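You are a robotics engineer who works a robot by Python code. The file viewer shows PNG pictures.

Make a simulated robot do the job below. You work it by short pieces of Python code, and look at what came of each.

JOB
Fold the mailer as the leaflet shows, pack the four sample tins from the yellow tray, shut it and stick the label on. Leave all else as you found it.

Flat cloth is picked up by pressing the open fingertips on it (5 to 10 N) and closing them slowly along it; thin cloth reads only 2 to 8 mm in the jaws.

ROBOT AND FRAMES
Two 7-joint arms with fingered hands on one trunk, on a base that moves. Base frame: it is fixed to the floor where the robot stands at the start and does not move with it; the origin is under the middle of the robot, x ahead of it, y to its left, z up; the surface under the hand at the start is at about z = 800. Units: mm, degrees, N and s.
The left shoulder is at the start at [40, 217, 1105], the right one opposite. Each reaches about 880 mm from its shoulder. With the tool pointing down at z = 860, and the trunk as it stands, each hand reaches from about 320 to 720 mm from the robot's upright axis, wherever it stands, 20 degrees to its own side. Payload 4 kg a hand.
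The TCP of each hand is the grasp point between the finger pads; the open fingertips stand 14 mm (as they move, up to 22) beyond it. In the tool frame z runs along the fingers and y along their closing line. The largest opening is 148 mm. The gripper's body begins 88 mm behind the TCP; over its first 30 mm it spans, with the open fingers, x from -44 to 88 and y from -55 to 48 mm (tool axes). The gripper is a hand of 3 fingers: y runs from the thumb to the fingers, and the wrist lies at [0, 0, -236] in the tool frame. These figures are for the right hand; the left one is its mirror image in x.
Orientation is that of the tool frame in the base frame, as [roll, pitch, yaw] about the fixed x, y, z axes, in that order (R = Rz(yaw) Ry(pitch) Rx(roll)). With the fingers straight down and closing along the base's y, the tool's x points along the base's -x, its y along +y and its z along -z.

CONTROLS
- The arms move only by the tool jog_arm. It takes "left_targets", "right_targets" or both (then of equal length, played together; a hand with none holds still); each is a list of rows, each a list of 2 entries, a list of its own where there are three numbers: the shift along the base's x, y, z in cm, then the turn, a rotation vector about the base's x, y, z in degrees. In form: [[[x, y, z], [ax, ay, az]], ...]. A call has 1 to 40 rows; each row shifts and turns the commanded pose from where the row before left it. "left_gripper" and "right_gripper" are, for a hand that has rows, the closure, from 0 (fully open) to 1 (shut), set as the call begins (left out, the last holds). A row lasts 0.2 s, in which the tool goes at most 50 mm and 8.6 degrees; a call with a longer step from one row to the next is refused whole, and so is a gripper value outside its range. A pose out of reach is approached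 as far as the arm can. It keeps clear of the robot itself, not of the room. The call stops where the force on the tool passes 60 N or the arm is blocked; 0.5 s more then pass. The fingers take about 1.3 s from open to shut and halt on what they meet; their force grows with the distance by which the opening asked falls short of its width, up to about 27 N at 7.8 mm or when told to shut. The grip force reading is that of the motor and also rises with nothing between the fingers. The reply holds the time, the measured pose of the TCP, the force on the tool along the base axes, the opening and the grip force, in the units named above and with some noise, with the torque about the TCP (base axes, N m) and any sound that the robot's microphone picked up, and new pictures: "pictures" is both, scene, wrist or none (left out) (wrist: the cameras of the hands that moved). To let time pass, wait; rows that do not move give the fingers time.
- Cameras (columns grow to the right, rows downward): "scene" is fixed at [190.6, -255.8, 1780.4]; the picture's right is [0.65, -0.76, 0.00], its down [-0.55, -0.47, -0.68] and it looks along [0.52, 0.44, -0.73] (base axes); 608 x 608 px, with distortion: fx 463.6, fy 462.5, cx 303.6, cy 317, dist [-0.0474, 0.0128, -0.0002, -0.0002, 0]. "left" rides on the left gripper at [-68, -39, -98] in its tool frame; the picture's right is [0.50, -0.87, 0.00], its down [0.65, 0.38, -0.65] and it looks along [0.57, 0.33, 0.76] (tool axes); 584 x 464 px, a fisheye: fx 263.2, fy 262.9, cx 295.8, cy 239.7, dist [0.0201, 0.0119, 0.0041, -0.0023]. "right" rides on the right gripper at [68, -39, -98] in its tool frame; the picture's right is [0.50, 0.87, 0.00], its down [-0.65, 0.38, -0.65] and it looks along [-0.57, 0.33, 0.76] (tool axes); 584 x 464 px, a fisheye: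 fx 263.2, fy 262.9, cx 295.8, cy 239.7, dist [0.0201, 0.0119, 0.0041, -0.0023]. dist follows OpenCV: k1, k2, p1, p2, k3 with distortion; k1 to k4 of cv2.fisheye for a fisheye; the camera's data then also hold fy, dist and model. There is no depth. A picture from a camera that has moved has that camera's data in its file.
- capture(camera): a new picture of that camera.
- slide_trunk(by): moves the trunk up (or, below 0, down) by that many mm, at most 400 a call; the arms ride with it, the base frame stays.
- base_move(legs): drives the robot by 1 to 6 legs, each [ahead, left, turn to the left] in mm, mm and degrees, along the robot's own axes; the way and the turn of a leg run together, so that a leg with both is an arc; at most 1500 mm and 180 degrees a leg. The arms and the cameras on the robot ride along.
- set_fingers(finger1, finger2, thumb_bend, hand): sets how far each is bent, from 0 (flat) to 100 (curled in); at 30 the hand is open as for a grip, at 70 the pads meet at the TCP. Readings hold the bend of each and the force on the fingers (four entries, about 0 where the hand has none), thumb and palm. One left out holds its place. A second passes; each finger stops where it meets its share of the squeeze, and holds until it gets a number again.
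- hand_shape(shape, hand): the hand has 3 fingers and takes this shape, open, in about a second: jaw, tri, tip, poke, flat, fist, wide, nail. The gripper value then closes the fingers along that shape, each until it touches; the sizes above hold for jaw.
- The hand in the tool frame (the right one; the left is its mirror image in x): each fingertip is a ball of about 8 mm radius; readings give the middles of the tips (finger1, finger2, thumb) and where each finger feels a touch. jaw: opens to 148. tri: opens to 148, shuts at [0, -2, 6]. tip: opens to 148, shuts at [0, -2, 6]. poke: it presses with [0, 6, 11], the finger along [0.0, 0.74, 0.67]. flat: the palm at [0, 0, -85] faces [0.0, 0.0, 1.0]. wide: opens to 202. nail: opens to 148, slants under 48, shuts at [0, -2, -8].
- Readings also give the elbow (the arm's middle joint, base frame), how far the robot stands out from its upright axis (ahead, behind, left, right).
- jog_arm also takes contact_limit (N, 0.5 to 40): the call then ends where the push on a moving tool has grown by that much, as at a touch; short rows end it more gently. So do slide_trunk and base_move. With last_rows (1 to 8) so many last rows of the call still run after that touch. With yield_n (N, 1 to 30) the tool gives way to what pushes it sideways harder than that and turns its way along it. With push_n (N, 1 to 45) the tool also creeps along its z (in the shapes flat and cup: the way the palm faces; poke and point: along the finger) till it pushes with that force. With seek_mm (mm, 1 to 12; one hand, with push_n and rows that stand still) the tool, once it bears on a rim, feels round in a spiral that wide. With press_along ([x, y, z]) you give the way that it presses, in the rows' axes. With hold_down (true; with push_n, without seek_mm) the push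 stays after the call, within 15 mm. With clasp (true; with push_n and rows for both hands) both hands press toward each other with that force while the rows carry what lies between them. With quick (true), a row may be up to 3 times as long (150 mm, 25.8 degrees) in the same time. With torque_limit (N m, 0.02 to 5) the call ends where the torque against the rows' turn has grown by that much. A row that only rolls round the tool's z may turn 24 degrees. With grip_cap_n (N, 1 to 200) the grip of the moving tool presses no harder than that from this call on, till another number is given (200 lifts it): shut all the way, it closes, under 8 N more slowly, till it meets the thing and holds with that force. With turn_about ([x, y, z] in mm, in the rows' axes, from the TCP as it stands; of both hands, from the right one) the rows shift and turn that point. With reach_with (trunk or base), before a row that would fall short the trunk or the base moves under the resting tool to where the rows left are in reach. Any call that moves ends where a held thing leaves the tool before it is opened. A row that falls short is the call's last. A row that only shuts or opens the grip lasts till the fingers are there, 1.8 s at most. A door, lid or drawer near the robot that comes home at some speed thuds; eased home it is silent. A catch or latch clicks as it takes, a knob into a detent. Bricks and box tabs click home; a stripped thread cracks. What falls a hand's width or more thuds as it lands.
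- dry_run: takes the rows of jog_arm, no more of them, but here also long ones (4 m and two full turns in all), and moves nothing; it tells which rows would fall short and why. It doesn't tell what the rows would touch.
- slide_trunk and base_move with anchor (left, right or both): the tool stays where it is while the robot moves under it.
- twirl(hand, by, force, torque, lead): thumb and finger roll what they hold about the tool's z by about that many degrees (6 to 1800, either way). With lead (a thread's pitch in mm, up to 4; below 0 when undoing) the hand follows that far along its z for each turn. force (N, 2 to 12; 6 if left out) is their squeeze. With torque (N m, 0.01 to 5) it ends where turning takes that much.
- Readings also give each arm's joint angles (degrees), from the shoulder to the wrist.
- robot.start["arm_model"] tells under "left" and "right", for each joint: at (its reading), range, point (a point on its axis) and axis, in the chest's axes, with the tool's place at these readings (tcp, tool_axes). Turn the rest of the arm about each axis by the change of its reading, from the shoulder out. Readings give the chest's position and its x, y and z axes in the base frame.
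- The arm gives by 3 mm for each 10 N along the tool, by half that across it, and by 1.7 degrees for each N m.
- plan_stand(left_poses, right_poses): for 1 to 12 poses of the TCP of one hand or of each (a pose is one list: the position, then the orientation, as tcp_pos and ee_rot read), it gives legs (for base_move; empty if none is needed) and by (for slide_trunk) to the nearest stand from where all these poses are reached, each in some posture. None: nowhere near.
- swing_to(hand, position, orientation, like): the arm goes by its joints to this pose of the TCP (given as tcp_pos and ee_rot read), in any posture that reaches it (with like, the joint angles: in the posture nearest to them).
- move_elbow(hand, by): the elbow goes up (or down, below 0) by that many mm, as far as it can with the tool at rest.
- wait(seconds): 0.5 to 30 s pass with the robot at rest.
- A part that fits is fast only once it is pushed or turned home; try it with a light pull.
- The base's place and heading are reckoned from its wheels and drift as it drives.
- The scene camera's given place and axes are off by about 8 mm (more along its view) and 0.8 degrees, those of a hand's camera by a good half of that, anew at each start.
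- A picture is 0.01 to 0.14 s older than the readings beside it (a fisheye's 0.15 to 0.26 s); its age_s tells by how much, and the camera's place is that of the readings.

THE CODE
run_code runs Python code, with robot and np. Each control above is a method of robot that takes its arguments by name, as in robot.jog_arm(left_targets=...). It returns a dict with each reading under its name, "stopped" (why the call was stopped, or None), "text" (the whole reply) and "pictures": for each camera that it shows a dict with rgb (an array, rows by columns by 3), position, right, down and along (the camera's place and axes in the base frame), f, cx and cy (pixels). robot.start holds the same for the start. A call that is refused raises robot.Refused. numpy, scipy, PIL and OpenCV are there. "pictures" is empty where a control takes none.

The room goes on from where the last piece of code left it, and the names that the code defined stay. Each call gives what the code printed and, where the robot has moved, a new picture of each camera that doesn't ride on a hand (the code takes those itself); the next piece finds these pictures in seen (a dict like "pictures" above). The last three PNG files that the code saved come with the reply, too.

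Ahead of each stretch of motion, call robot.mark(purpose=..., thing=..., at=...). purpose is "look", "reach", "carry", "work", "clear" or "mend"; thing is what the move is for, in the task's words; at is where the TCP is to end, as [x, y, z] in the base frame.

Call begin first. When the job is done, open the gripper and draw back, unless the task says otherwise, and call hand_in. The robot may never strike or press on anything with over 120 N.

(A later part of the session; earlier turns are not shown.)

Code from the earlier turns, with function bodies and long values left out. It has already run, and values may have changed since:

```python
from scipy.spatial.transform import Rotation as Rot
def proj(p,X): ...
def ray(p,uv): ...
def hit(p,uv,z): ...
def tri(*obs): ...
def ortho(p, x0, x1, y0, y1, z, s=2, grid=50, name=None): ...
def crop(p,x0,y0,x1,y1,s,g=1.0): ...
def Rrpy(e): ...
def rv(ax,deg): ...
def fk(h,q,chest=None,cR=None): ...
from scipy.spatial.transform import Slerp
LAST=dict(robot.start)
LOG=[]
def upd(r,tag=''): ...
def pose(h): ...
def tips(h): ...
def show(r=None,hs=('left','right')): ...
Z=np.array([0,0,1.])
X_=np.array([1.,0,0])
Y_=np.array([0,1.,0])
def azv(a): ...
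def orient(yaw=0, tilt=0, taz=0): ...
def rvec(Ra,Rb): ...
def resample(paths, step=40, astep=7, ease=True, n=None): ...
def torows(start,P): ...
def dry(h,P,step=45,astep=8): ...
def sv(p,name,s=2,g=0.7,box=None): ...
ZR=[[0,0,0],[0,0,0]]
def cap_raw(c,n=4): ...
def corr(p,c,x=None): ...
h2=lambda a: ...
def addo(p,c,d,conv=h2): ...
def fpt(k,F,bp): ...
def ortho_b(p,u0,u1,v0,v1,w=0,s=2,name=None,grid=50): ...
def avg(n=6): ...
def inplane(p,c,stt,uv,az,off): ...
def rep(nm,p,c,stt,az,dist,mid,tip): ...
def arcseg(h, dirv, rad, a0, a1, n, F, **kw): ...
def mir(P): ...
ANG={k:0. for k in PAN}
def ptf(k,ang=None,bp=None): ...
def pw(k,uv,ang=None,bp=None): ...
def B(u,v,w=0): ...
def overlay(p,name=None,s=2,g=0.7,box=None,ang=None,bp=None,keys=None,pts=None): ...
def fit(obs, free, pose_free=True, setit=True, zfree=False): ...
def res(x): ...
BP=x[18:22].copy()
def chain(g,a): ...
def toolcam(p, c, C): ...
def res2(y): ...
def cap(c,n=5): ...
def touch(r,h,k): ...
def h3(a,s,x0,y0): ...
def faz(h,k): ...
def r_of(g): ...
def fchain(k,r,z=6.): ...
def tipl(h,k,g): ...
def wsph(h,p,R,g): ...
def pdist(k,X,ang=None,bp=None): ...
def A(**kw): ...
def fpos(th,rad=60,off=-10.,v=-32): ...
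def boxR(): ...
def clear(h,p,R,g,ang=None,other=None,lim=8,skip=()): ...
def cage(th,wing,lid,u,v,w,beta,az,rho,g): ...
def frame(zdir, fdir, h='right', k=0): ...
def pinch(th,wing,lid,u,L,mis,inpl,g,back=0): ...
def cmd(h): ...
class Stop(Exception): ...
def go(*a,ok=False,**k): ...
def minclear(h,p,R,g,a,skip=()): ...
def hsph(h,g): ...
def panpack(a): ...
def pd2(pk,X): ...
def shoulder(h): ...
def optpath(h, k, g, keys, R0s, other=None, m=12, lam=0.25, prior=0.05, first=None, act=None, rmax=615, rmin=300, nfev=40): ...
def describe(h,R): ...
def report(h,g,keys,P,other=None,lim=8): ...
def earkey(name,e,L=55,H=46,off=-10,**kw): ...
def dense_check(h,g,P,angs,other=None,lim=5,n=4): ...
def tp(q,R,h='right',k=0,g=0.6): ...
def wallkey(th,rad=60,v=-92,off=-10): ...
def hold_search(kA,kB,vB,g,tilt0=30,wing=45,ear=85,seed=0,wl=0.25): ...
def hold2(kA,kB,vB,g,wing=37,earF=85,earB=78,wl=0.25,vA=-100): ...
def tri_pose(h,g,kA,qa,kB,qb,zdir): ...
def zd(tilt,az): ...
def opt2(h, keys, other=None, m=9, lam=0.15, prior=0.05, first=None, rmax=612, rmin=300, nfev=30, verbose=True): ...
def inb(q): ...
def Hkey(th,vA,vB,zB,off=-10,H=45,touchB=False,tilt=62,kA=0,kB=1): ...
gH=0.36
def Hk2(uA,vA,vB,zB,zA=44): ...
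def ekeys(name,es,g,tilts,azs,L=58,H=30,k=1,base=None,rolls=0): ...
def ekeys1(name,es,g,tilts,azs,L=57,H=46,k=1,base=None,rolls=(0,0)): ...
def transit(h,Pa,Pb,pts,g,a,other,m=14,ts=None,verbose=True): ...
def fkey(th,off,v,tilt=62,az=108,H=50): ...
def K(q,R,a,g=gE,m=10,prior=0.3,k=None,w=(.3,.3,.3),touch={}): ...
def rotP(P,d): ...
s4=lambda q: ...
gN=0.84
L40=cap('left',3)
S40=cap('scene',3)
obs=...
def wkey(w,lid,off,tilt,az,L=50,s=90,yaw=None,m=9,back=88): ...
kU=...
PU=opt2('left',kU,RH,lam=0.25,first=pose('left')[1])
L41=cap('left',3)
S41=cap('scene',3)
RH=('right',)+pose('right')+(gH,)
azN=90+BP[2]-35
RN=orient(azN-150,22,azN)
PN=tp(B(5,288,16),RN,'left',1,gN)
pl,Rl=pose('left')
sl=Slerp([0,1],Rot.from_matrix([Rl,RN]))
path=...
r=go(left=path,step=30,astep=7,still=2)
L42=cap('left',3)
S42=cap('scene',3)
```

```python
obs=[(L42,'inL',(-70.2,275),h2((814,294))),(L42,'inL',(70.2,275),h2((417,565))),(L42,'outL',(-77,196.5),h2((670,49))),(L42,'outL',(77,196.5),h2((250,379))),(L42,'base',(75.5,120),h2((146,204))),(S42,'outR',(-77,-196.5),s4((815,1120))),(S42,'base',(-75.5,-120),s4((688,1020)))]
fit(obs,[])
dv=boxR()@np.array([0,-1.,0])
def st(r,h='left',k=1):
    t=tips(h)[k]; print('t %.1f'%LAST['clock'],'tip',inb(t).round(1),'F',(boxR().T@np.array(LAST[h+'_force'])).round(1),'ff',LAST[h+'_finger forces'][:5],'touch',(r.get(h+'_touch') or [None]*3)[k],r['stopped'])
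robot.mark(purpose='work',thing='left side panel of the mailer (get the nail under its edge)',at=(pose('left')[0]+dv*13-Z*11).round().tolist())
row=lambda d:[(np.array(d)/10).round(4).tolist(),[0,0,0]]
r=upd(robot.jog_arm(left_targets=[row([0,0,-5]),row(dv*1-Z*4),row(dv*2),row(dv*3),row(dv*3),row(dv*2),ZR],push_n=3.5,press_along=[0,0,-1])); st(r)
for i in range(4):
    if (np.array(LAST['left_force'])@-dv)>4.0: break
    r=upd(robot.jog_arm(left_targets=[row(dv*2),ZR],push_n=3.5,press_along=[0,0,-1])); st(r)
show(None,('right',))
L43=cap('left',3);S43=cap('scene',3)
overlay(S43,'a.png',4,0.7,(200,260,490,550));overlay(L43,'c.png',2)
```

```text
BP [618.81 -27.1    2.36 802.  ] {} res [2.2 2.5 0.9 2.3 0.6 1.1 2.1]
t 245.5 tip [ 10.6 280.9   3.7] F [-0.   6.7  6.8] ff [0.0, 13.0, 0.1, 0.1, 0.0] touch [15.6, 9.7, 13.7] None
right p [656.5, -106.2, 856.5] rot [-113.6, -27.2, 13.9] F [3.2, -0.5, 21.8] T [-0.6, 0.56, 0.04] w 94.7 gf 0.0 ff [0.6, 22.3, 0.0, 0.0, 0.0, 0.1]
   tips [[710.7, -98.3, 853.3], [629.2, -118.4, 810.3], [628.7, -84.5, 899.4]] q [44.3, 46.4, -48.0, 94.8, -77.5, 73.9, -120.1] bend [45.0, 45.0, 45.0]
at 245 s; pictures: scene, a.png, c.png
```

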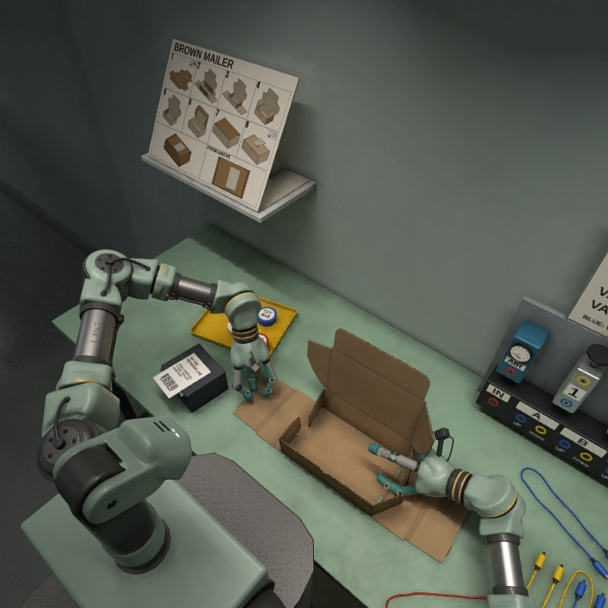

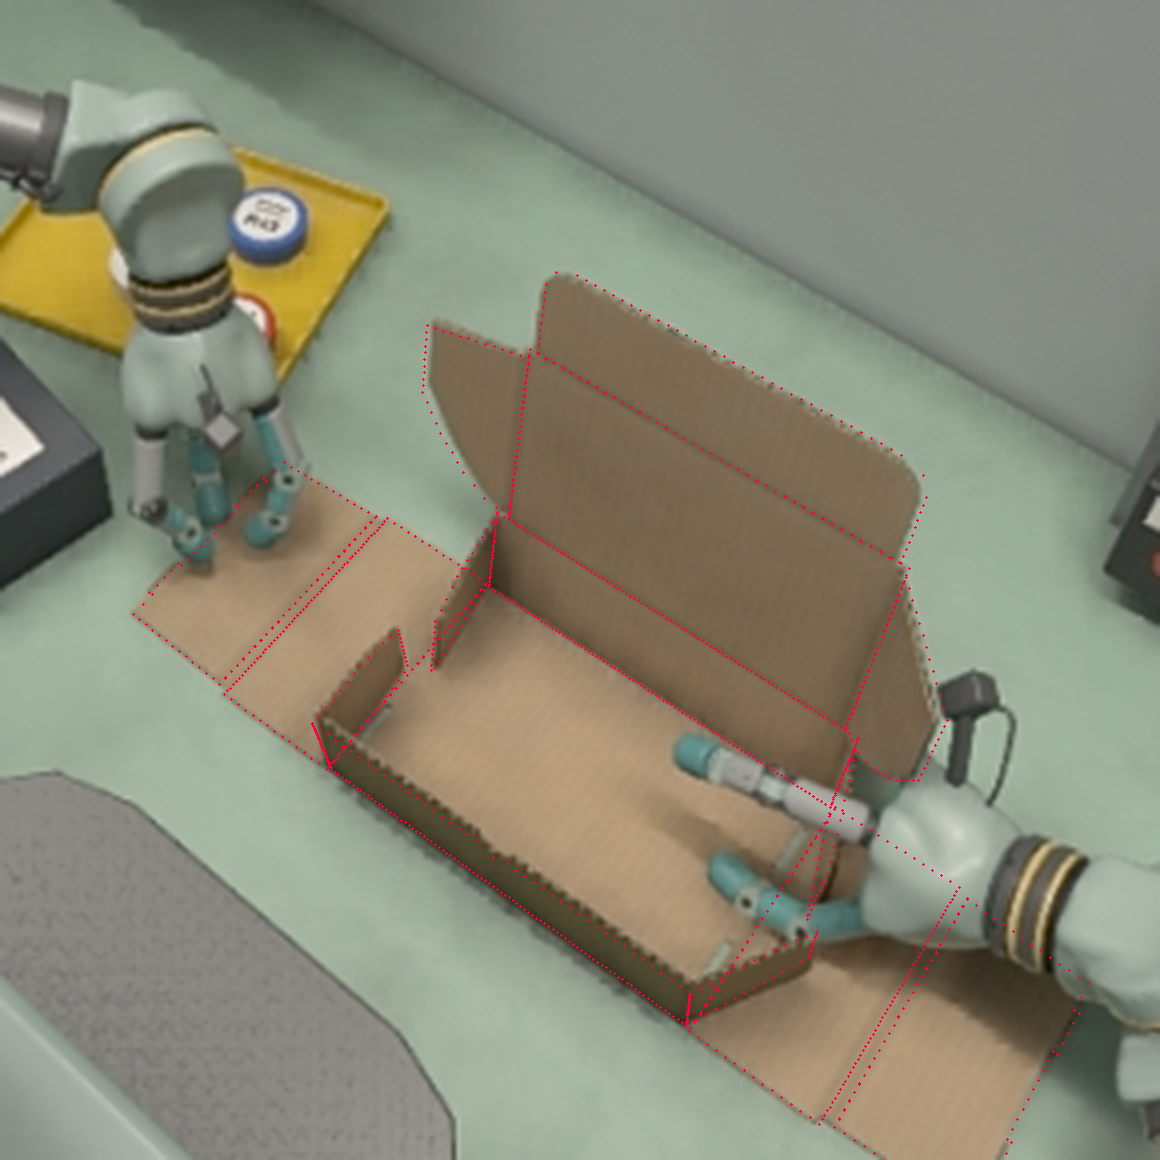

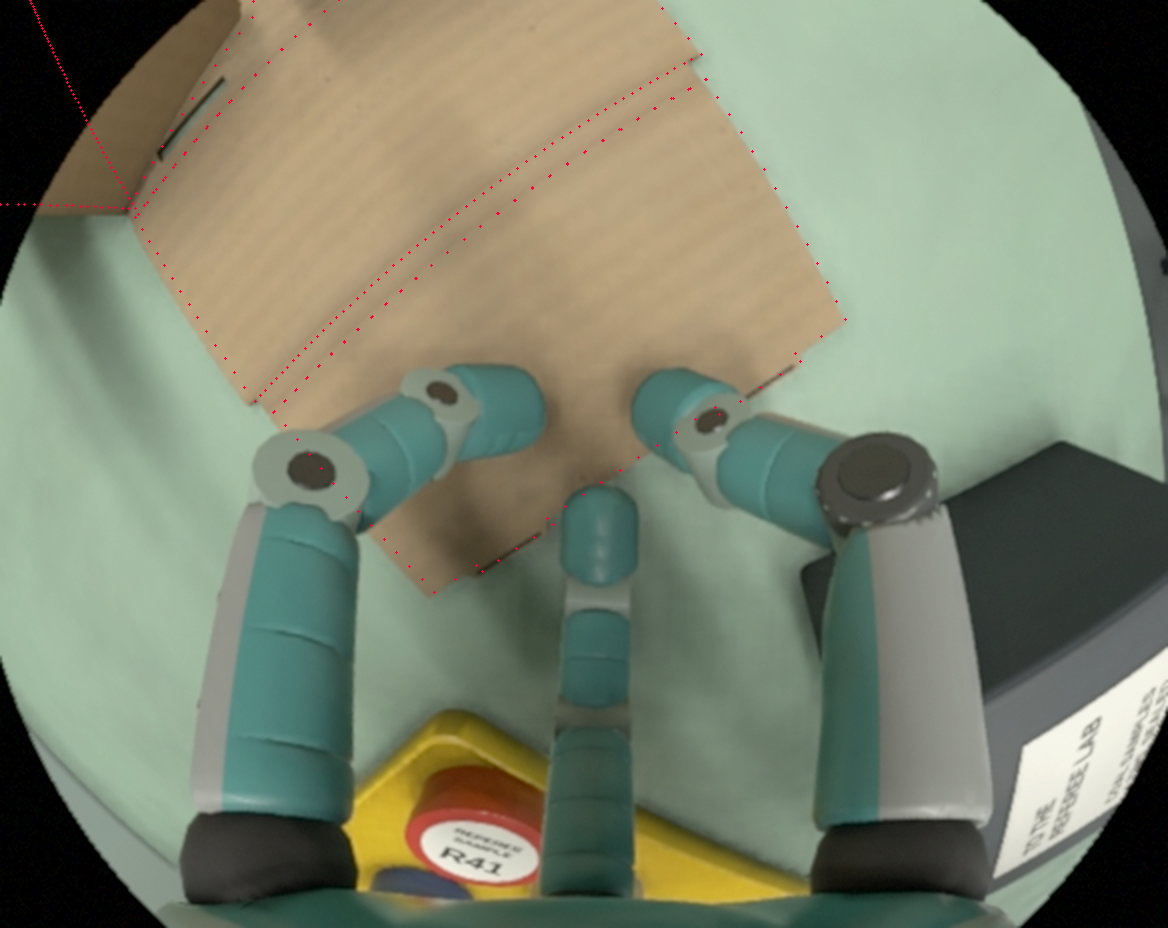

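```python
r=arcseg('left',dv,79,0,20,6,7.5); st(r); show(None,('right',))
L44=cap('left',3);S44=cap('scene',3)
ANG['inL']=17
overlay(S44,'a.png',4,0.7,(200,260,490,550));overlay(L44,'c.png',2)
```

```text
t 247.3 tip [ 15.  277.6  28.6] F [1.3 9.3 1.1] ff [0.1, 12.5, 0.1, 0.0, 0.1] touch [16.7, 13.8, 13.2] None
right p [656.8, -106.4, 856.8] rot [-113.7, -27.2, 13.9] F [4.0, -2.1, 23.8] T [-0.7, 0.53, 0.07] w 95.1 gf 0.0 ff [0.4, 22.9, 0.1, 0.0, 0.0, 0.0]
   tips [[711.0, -98.6, 853.6], [628.3, -118.8, 810.2], [629.0, -84.6, 899.7]] q [44.3, 46.6, -48.0, 94.9, -77.5, 74.0, -120.0] bend [44.0, 44.0, 45.0]
at 247 s; pictures: scene, a.png, c.png
```

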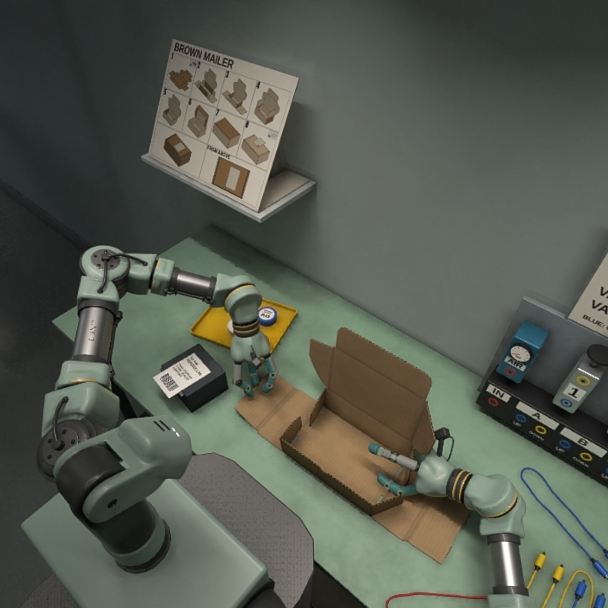

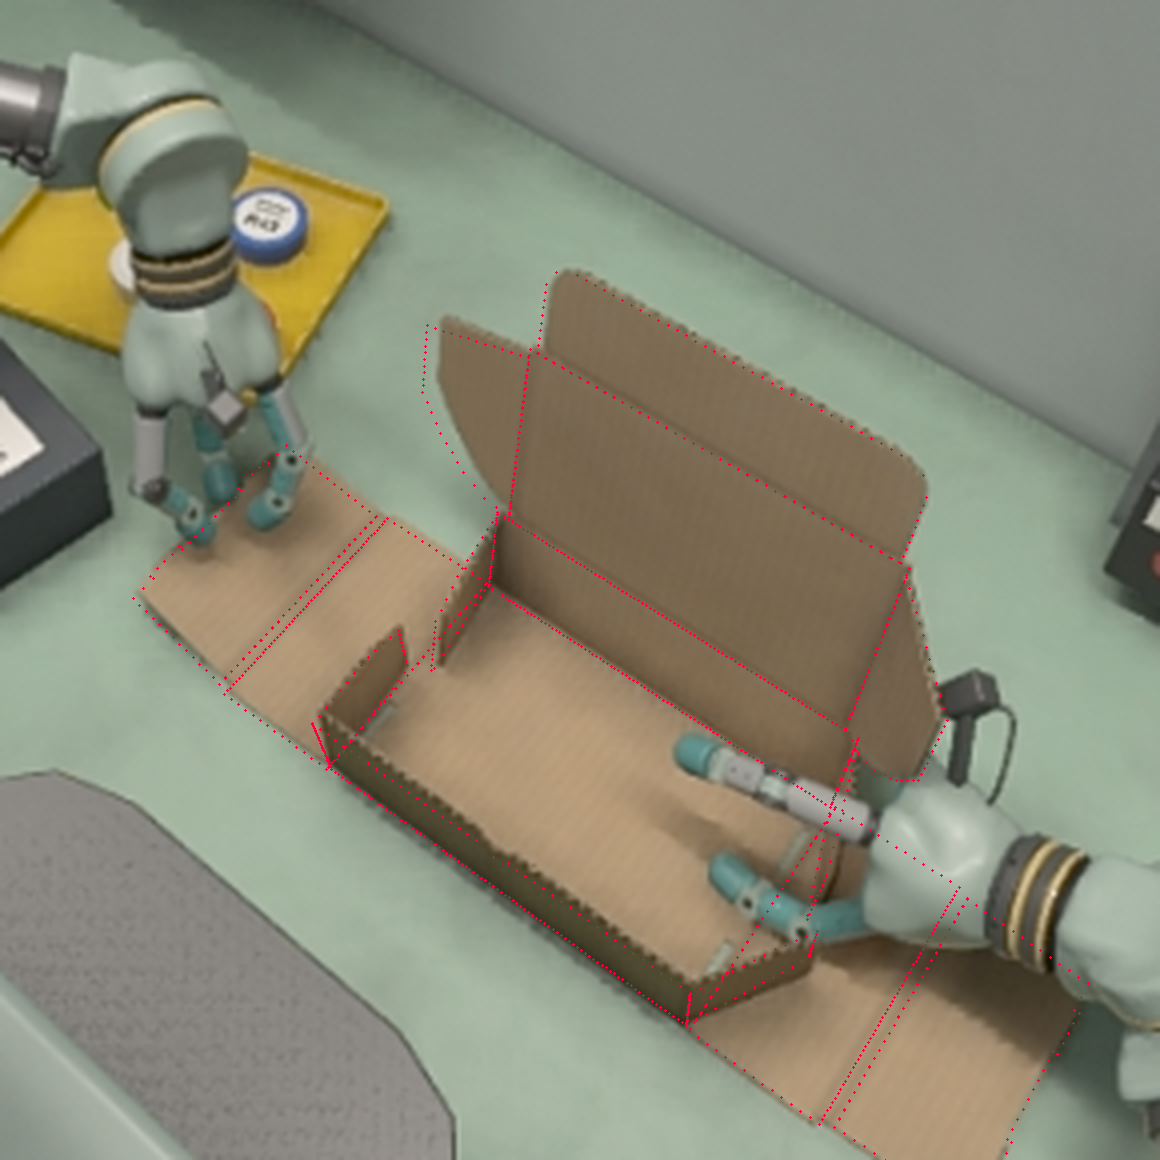

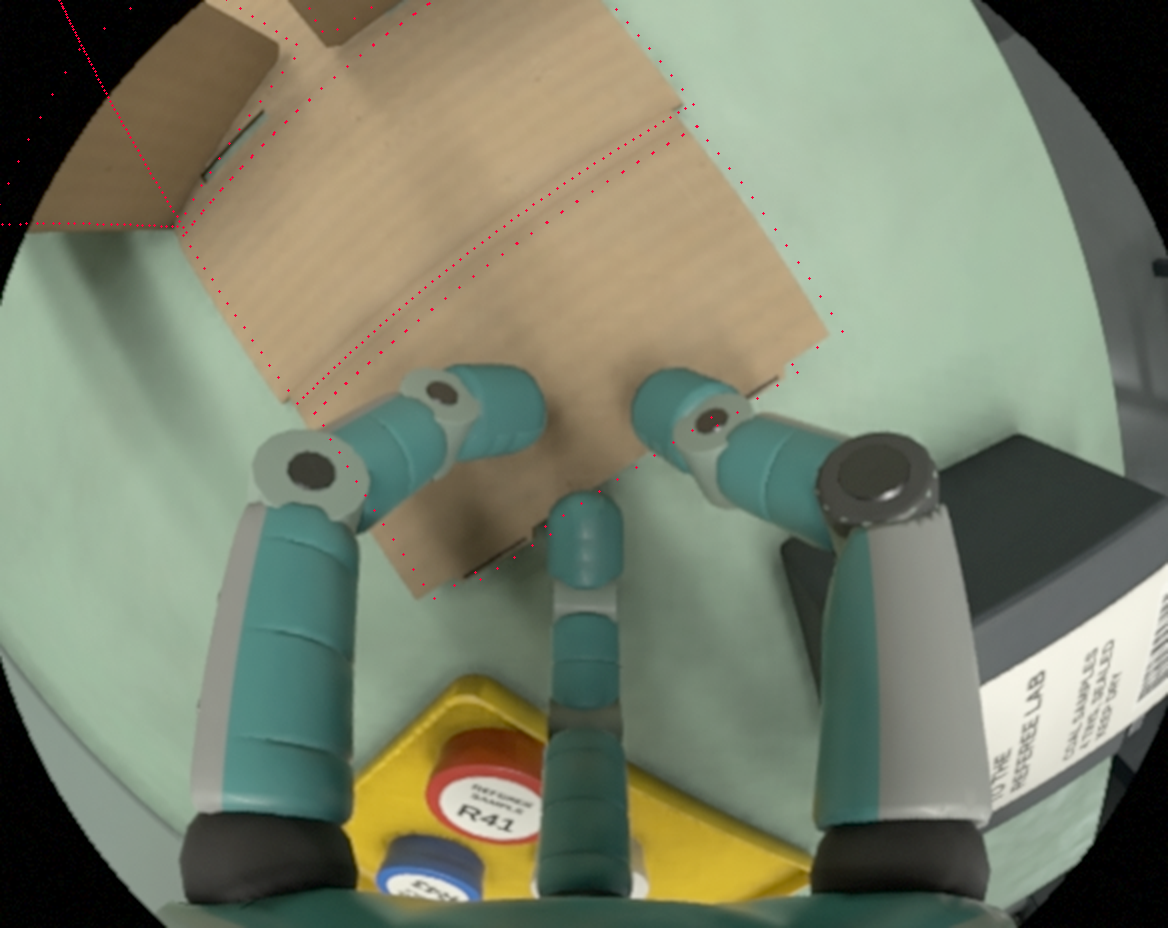

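```python
def arcrot(h,k,dirv,rad,a0,a1,n,F,rot,dry_=False,extra=0):
    A_r=np.radians(np.linspace(a0,a1,n+1)); P=[-rad*np.cos(a)*dirv+rad*np.sin(a)*Z for a in A_r]; ax=np.cross(Z,dirv)
    rows=[[((P[i+1]-P[i])/10).round(4).tolist(),(ax*rot/n).round(3).tolist()] for i in range(n)]+[ZR]*extra
    m=np.radians(a0*0.35+a1*0.65); pa=np.cos(m)*dirv-np.sin(m)*Z; ta=(tips(h)[k]-pose(h)[0]).round(1).tolist()
    if dry_: return robot.dry_run(**{h+'_targets':rows})['text']
    return upd(robot.jog_arm(**{h+'_targets':rows},push_n=F,press_along=pa.round(4).tolist(),turn_about=ta))
print(np.cross(Z,dv)); print(arcrot('left',1,dv,80,20,70,10,6,30,True))
robot.mark(purpose='work',thing='left side panel of the mailer (lift its edge)',at=B(5,215,90).round().tolist())
r=arcrot('left',1,dv,80,20,45,6,6.5,14); st(r)
if LAST['left_finger forces'][1]>2:
    r=arcrot('left',1,dv,80,45,72,6,5.5,16,extra=4); st(r)
show(None)
L45=cap('left',3);S45=cap('scene',3)
ANG.update(stripL=35,inL=35)
overlay(S45,'a.png',4,0.7,(200,260,490,550));overlay(L45,'c.png',2)
```

```text
[ 1.    0.04 -0.  ]
every row is in reach
left fingertips at the last pose, as now bent (base frame): [[620.0, 168.0, 882.0], [622.0, 203.0, 888.0], [591.0, 184.0, 892.0]]
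t 249.2 tip [ 11.4 251.6  63.4] F [-0.1  3.7  2.2] ff [0.0, 7.4, 0.0, 0.0, 0.1] touch [9.3, 12.0, 12.6] None
t 251.5 tip [ 10.7 220.8  79.1] F [0.8 2.6 1.9] ff [0.0, 5.6, 0.1, 0.1, 0.0] touch [13.3, 12.6, 14.4] None
left p [612.1, 177.3, 885.6] rot [-166.6, -10.9, 89.0] F [0.7, 2.6, 1.9] T [0.08, -0.02, 0.02] w 23.5 gf 0.2 ff [0.0, 5.6, 0.1, 0.1, 0.0, 0.1]
   tips [[620.7, 162.4, 874.2], [620.4, 193.9, 881.1], [591.0, 177.9, 884.1]] q [115.9, 25.0, -126.5, 103.4, -90.6, 92.9, -144.2] bend [64.0, 64.0, 64.0]
right p [655.6, -107.0, 858.9] rot [-113.4, -27.0, 13.7] F [2.7, -1.2, 22.8] T [-0.72, 0.6, 0.07] w 95.1 gf 0.1 ff [0.7, 23.1, 0.1, 0.0, 0.1, 0.0]
   tips [[709.8, -99.2, 855.5], [627.6, -119.3, 812.0], [628.1, -85.3, 902.0]] q [44.3, 46.5, -48.0, 94.9, -77.5, 74.0, -119.9] bend [44.0, 44.0, 44.0]
at 252 s; pictures: scene, a.png, c.png
```

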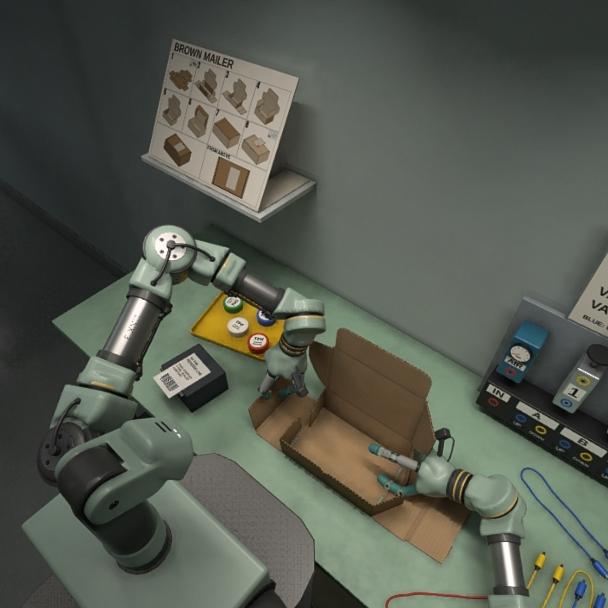

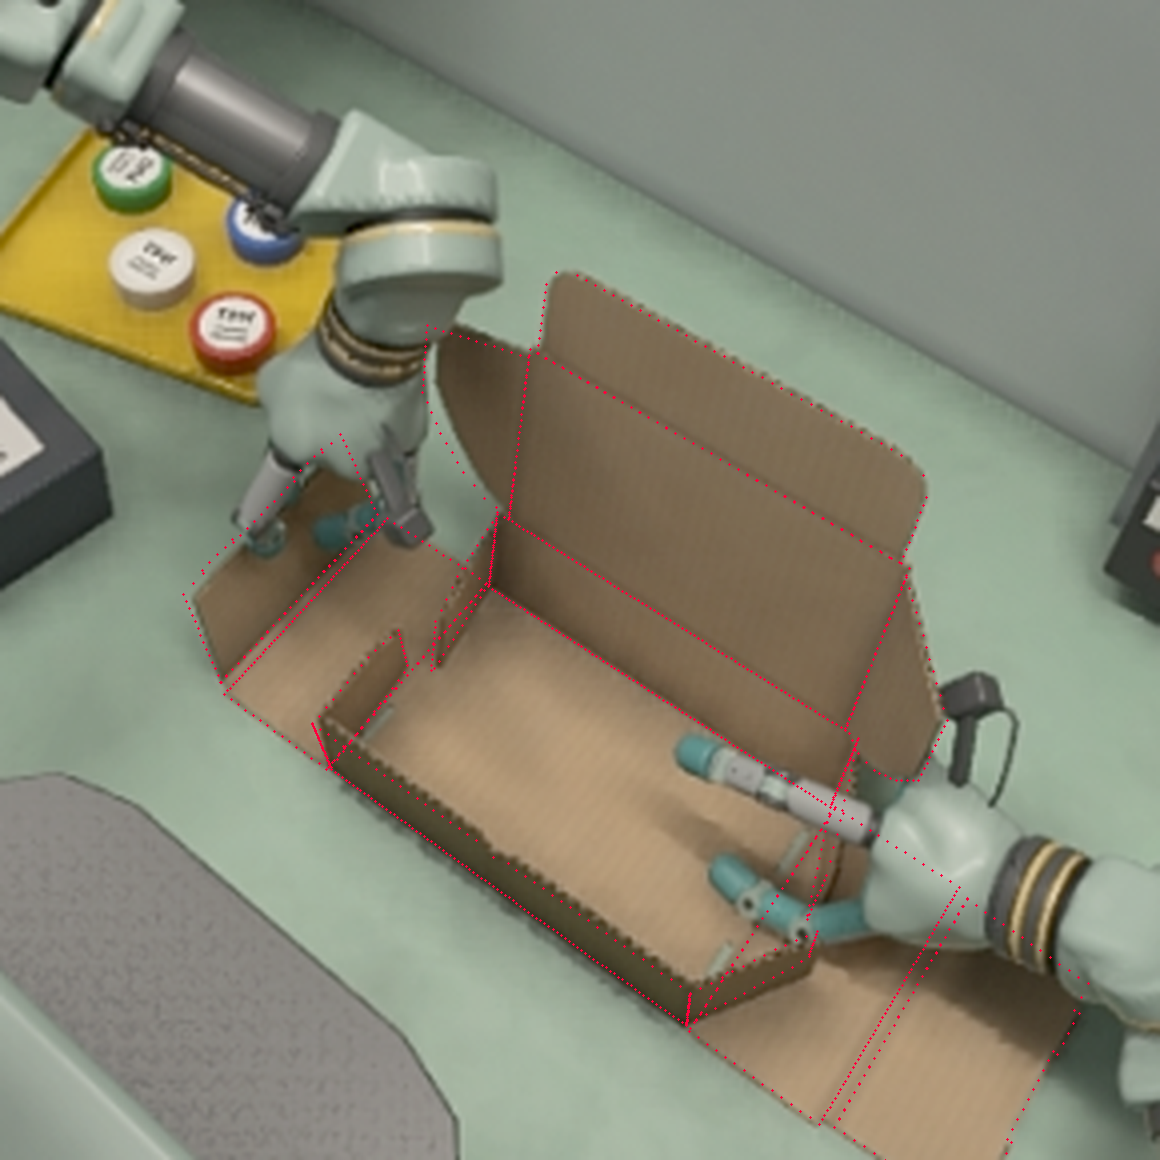

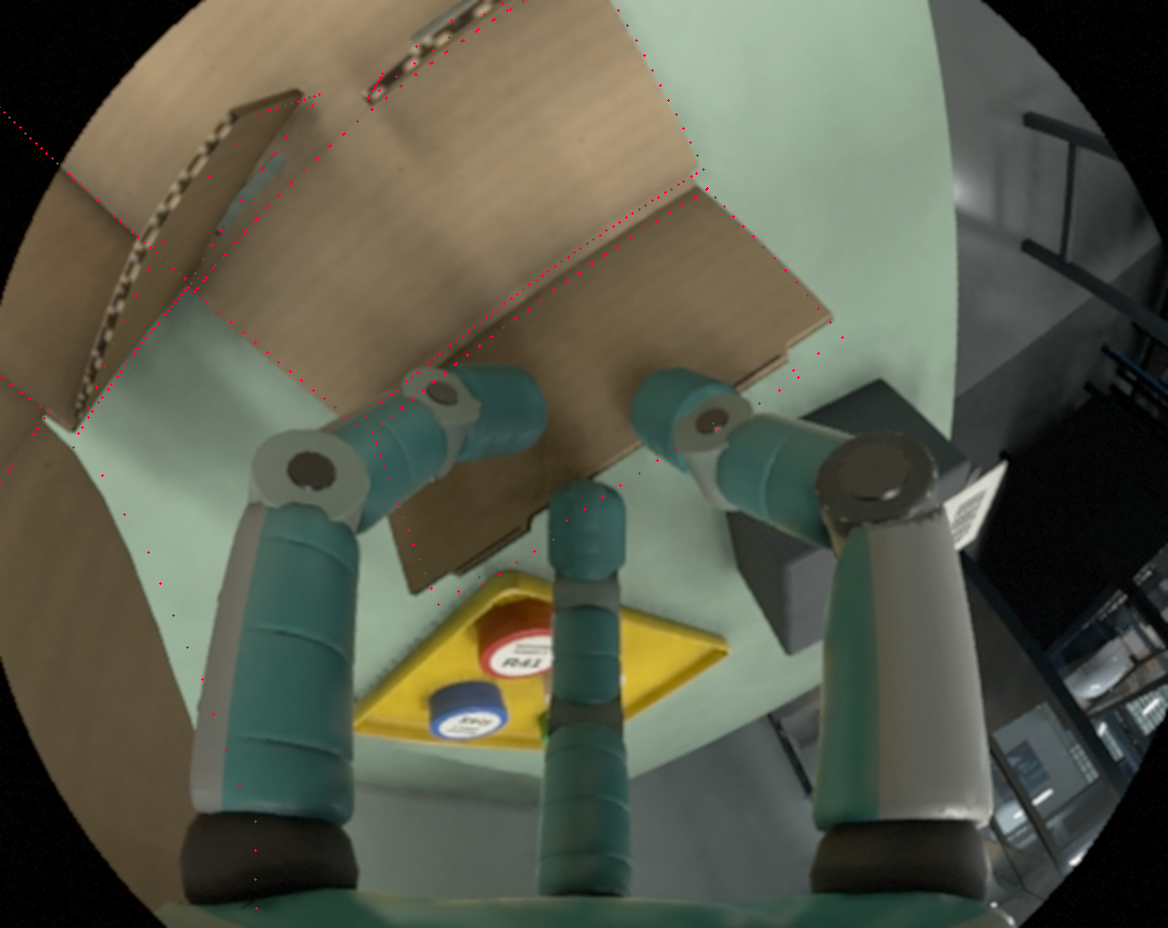

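```python
obs=[(L45,'outL',(-77,196.5),h2((696,170))),(L45,'base',(75.5,120),h2((190,288))),(L45,'inL',(-70.2,275),h2((832,318))),(L45,'inL',(70.2,275),h2((413,595))),(L45,'inL',(-73.5,203),h2((696,187))),(S45,'outR',(-77,-196.5),s4((815,1120))),(S45,'base',(-75.5,-120),s4((688,1020)))]
fit(obs,['inL','stripL'])
gP=0.8
def pinchL(th,ph,d,mis=0,u=3,strip=None,h='left'):
    S_='L' if h=='left' else 'R'; sg=1 if h=='left' else -1
    s_=ph*0.15 if strip is None else strip
    a=A(**{'out'+S_:th,'strip'+S_:s_,'in'+S_:ph-s_}); Rp,_=ptf('in'+S_,a); q=pw('in'+S_,(u,sg*(203+d),2),a)
    R=Rp@rv(X_,-sg*mis)@frame(-sg*Y_,-Z,h,1)
    return q-R[:,2]*6,R,a
p,R,a=pinchL(0,40,100,-2); print(describe('left',R),inb(p))
pl,Rl=pose('left'); sl=Slerp([0,1],Rot.from_matrix([Rl,R]))
path=[(pl+[0,2,12],Rl),(B(3,240,104),sl(0.35).as_matrix()),(B(3,272,92),sl(0.75).as_matrix()),(p,R)]
dense_check('left',gN,path,[A(inL=45,stripL=0)]*3+[A(inL=42,stripL=0)],RH,10); print(dry('left',path))
r=upd(robot.wait(seconds=1.5)); st(r)
robot.mark(purpose='reach',thing='left inner wall of the mailer (pinch its edge)',at=p.round().tolist())
r=go(left=path,start={'left':cmd('left')},step=22,astep=7,still=2); show(r,('left',))
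L46=cap('left',3);S46=cap('scene',3)
ANG.update(stripL=3,inL=37)
overlay(S46,'a.png',4,0.7,(200,260,490,550));overlay(L46,'c.png',2)
```

```text
BP [620.21 -28.44   2.19 802.  ] {'inL': np.float64(67.3), 'stripL': np.float64(9.5)} res [0.6 0.3 0.9 0.3 1.4 1.7 2. ]
tilt 48 az 92 [  3.   282.74  70.51]
{}
every row is in reach
left fingertips at the last pose, as now bent (base frame): [[630.0, 244.0, 876.0], [613.0, 263.0, 854.0], [595.0, 243.0, 876.0]]
t 253.1 tip [  9.2 223.   78.3] F [-0.6  1.4  1.1] ff [0.1, 3.7, 0.0, 0.0, 0.1] touch [14.0, 12.1, 12.8] None
stopped: None | clock 256.0
left p [611.6, 255.4, 872.7] rot [-151.2, 40.4, 132.5] F [0.0, -0.7, -0.4] T [0.01, 0.01, 0.02] w 23.4 gf 0.1 ff [0.0, 0.0, 0.1, 0.0, 0.0, 0.1]
   tips [[629.4, 245.4, 875.5], [610.0, 263.3, 854.9], [594.5, 243.3, 875.9]] q [95.5, 71.3, -110.2, 105.3, -60.8, 62.4, -153.7] bend [64.0, 64.0, 64.0]
   > left_mean force: [-0.16, -0.04, 0.15]
   > right_mean force: [2.24, -2.25, 22.61]
   > right_still pressing with: 22
   > right_touch: [[41.4, 24.0, 5.9], [-60.2, 38.6, -9.5], -]
   > left joints allow a turn about the tool's z of: [20.0, -340.0]
at 256 s; pictures: scene, a.png, c.png
```

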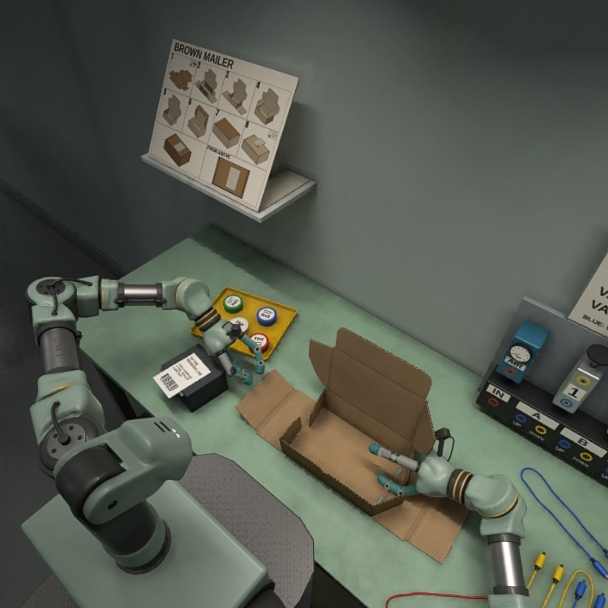

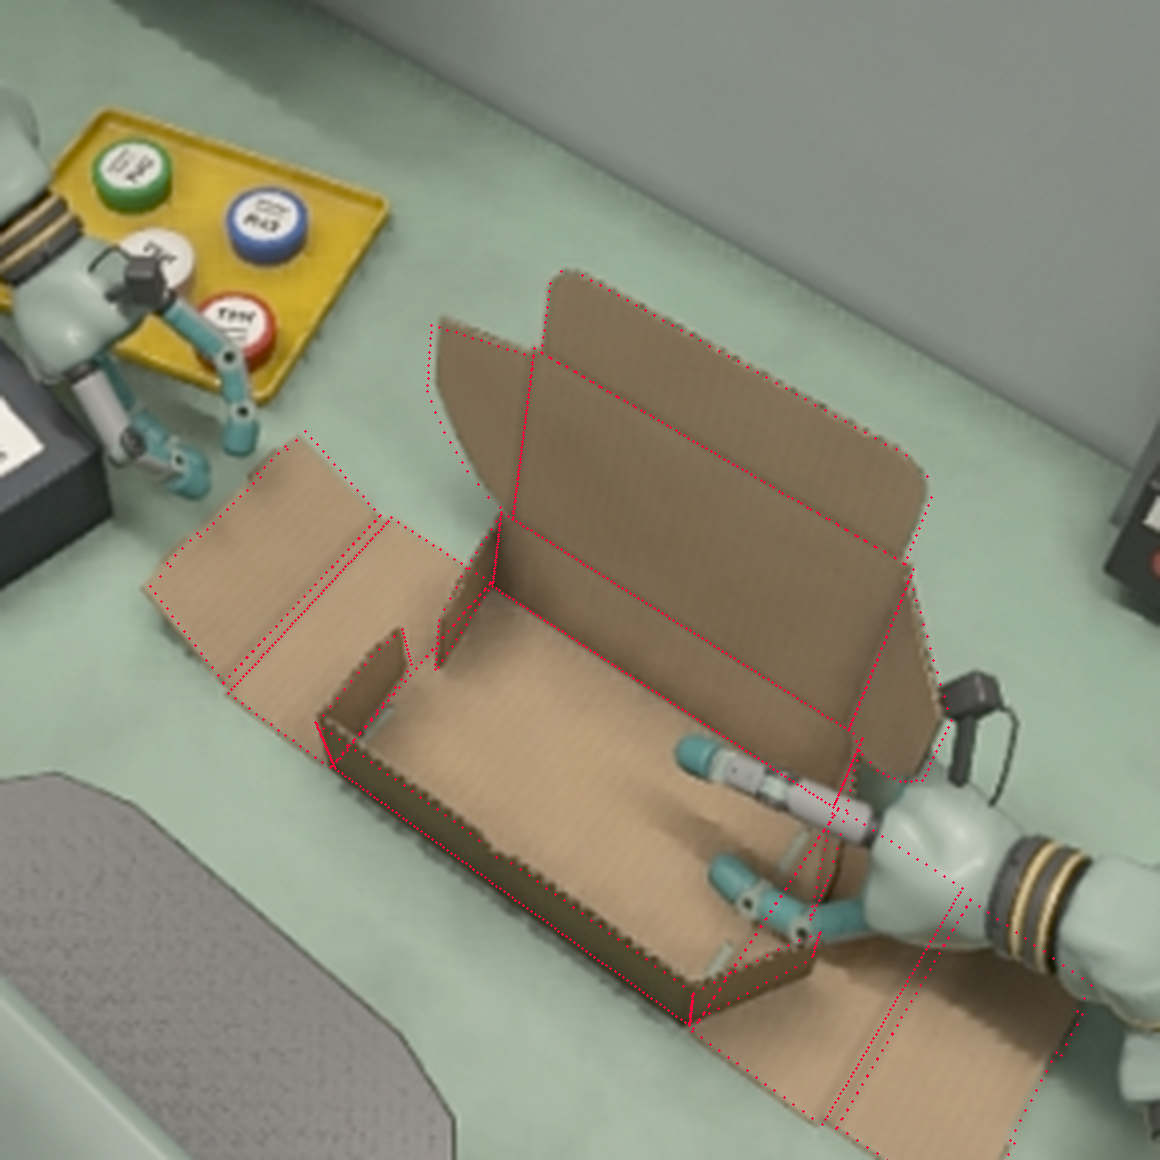

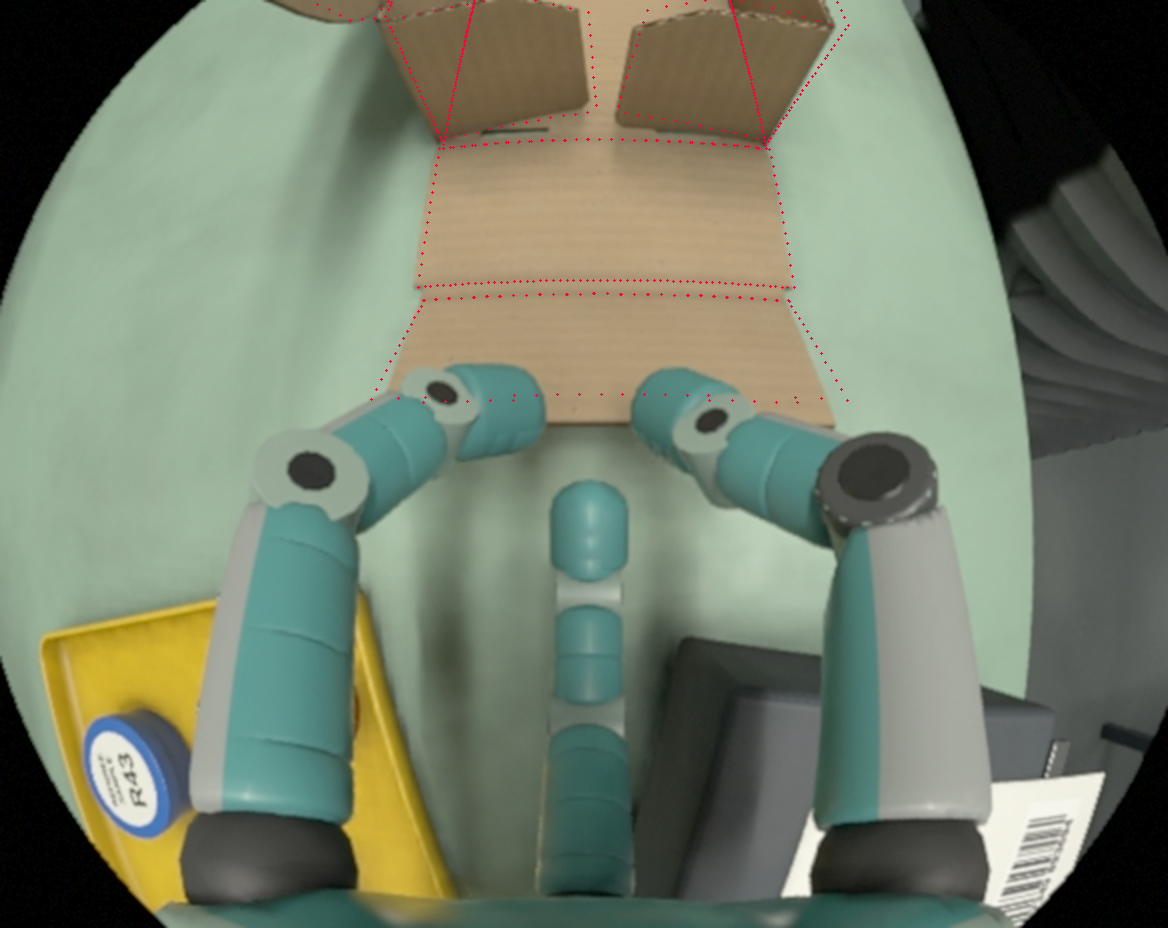

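```python
obs=[(L46,'outL',(-77,196.5),h2((795,288))),(L46,'outL',(77,196.5),h2((414,289))),(L46,'inL',(-70.2,275),h2((836,424))),(L46,'base',(75.5,120),h2((443,146))),(L46,'base',(-75.5,120),h2((766,146))),(S46,'inL',(70.2,275),s4((297,437))),(S46,'inL',(-70.2,275),s4((142,592))),(S46,'outR',(-77,-196.5),s4((815,1120))),(S46,'base',(-75.5,-120),s4((688,1020)))]
fit(obs,['inL'])
obs=[(L46,'front',(-151,117.5),h2((835,27))),(L46,'earFL',(-82,190),h2((618,121))),(L46,'earFL',(-133.5,190),h2((633,28))),(L46,'back',(151,117.5),h2((380,20))),(L46,'earBL',(82,190),h2((587,102))),(L46,'earBL',(133.5,190),h2((579,9)))]
fit(obs,['front','earFL','back','earBL'],pose_free=False)
ph0=ANG['inL']+ANG['stripL']; gP=0.78
for d,g in((85,gP),(70,gP),(55,gP),(55,0.97)):
    p,R,a=pinchL(0,ph0,d,-8,u=0); p=p+R@azv(30)*-2*(g<.9); print(d,describe('left',R),clear('left',p,R,g,a,RH,9))
CK=[(0,ph0,-8),(12,ph0+6,-2),(25,42,3),(42,48,10),(60,52,16),(76,56,22),(88,62,26),(91,74,30)]
PC=[]
for th,ph,mis in CK:
    p,R,a=pinchL(th,ph,55,mis,u=0); PC.append((p,R)); print(th,ph,describe('left',R),inb(p).round(),clear('left',p,R,0.97,a,RH,14))
print(dry('left',PC))
```

```text
BP [620.56 -28.16   2.23 802.  ] {'inL': np.float64(29.3)} res [0.9 1.7 0.7 1.2 1.4 0.8 1.1 1.8 1.8]
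BP [620.56 -28.16   2.23 802.  ] {'front': np.float64(83.9), 'earFL': np.float64(85.9), 'back': np.float64(85.1), 'earBL': np.float64(97.9)} res [2.9 1.7 0.5 1.  3.6 1.1]
85 tilt 50 az 92 ['DISP/body -1']
70 tilt 50 az 92 ['inL/f2T 8', 'DISP/body -5']
55 tilt 50 az 92 ['inL/f0T 8', 'table/f1m 6', 'DISP/body -13']
55 tilt 50 az 92 ['inL/f1T -2', 'DISP/body -14']
0 32.254482414745205 tilt 50 az 92 [ -0. 253.  35.] ['inL/f1T -2', 'table/f1m 10', 'DISP/body -14']
12 38.254482414745205 tilt 38 az 92 [  0. 238.  66.] ['inL/f1T -2']
25 42 tilt 26 az 92 [ -0. 217.  93.] ['inL/f1T -2']
42 48 tilt 10 az 92 [ -0. 180. 117.] ['inL/f1T -2']
60 52 tilt 6 az 272 [  0. 138. 128.] ['inL/f1T -2']
76 56 tilt 20 az 272 [  0.  99. 126.] ['inL/f2d -3']
88 62 tilt 34 az 272 [ -0.  70. 114.] ['inL/f2d -4', 'HAND cam/f2m 20']
91 74 tilt 45 az 272 [ 0. 59. 99.] ['inL/f2d -5', 'HAND cam/f2m -19']
every row is in reach
left fingertips at the last pose, as now bent (base frame): [[637.0, 28.0, 890.0], [618.0, 48.0, 910.0], [602.0, 27.0, 889.0]]
at 256 s; pictures: scene
```

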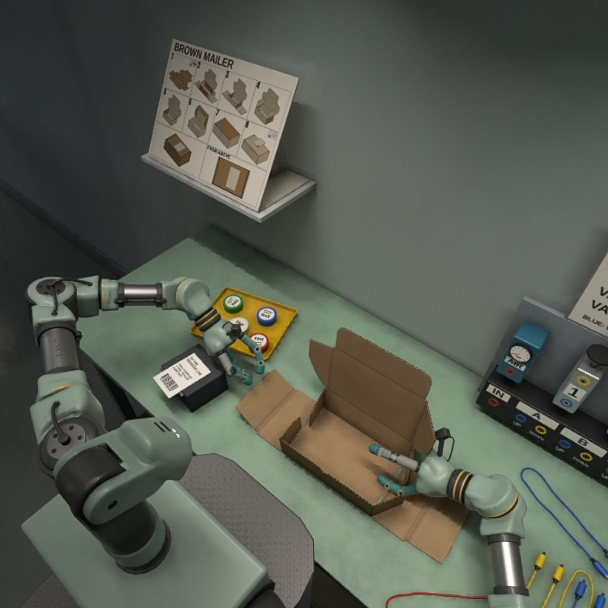

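```python
sv(S46,'a.png',8,0.7,(145,280,305,420))
sv(L46,'b.png',3,0.6,(300,290,584,464))
sv(L45,'c.png',4,0.6,(340,170,520,350))
```

```text
at 256 s; pictures: a.png, b.png, c.png
```

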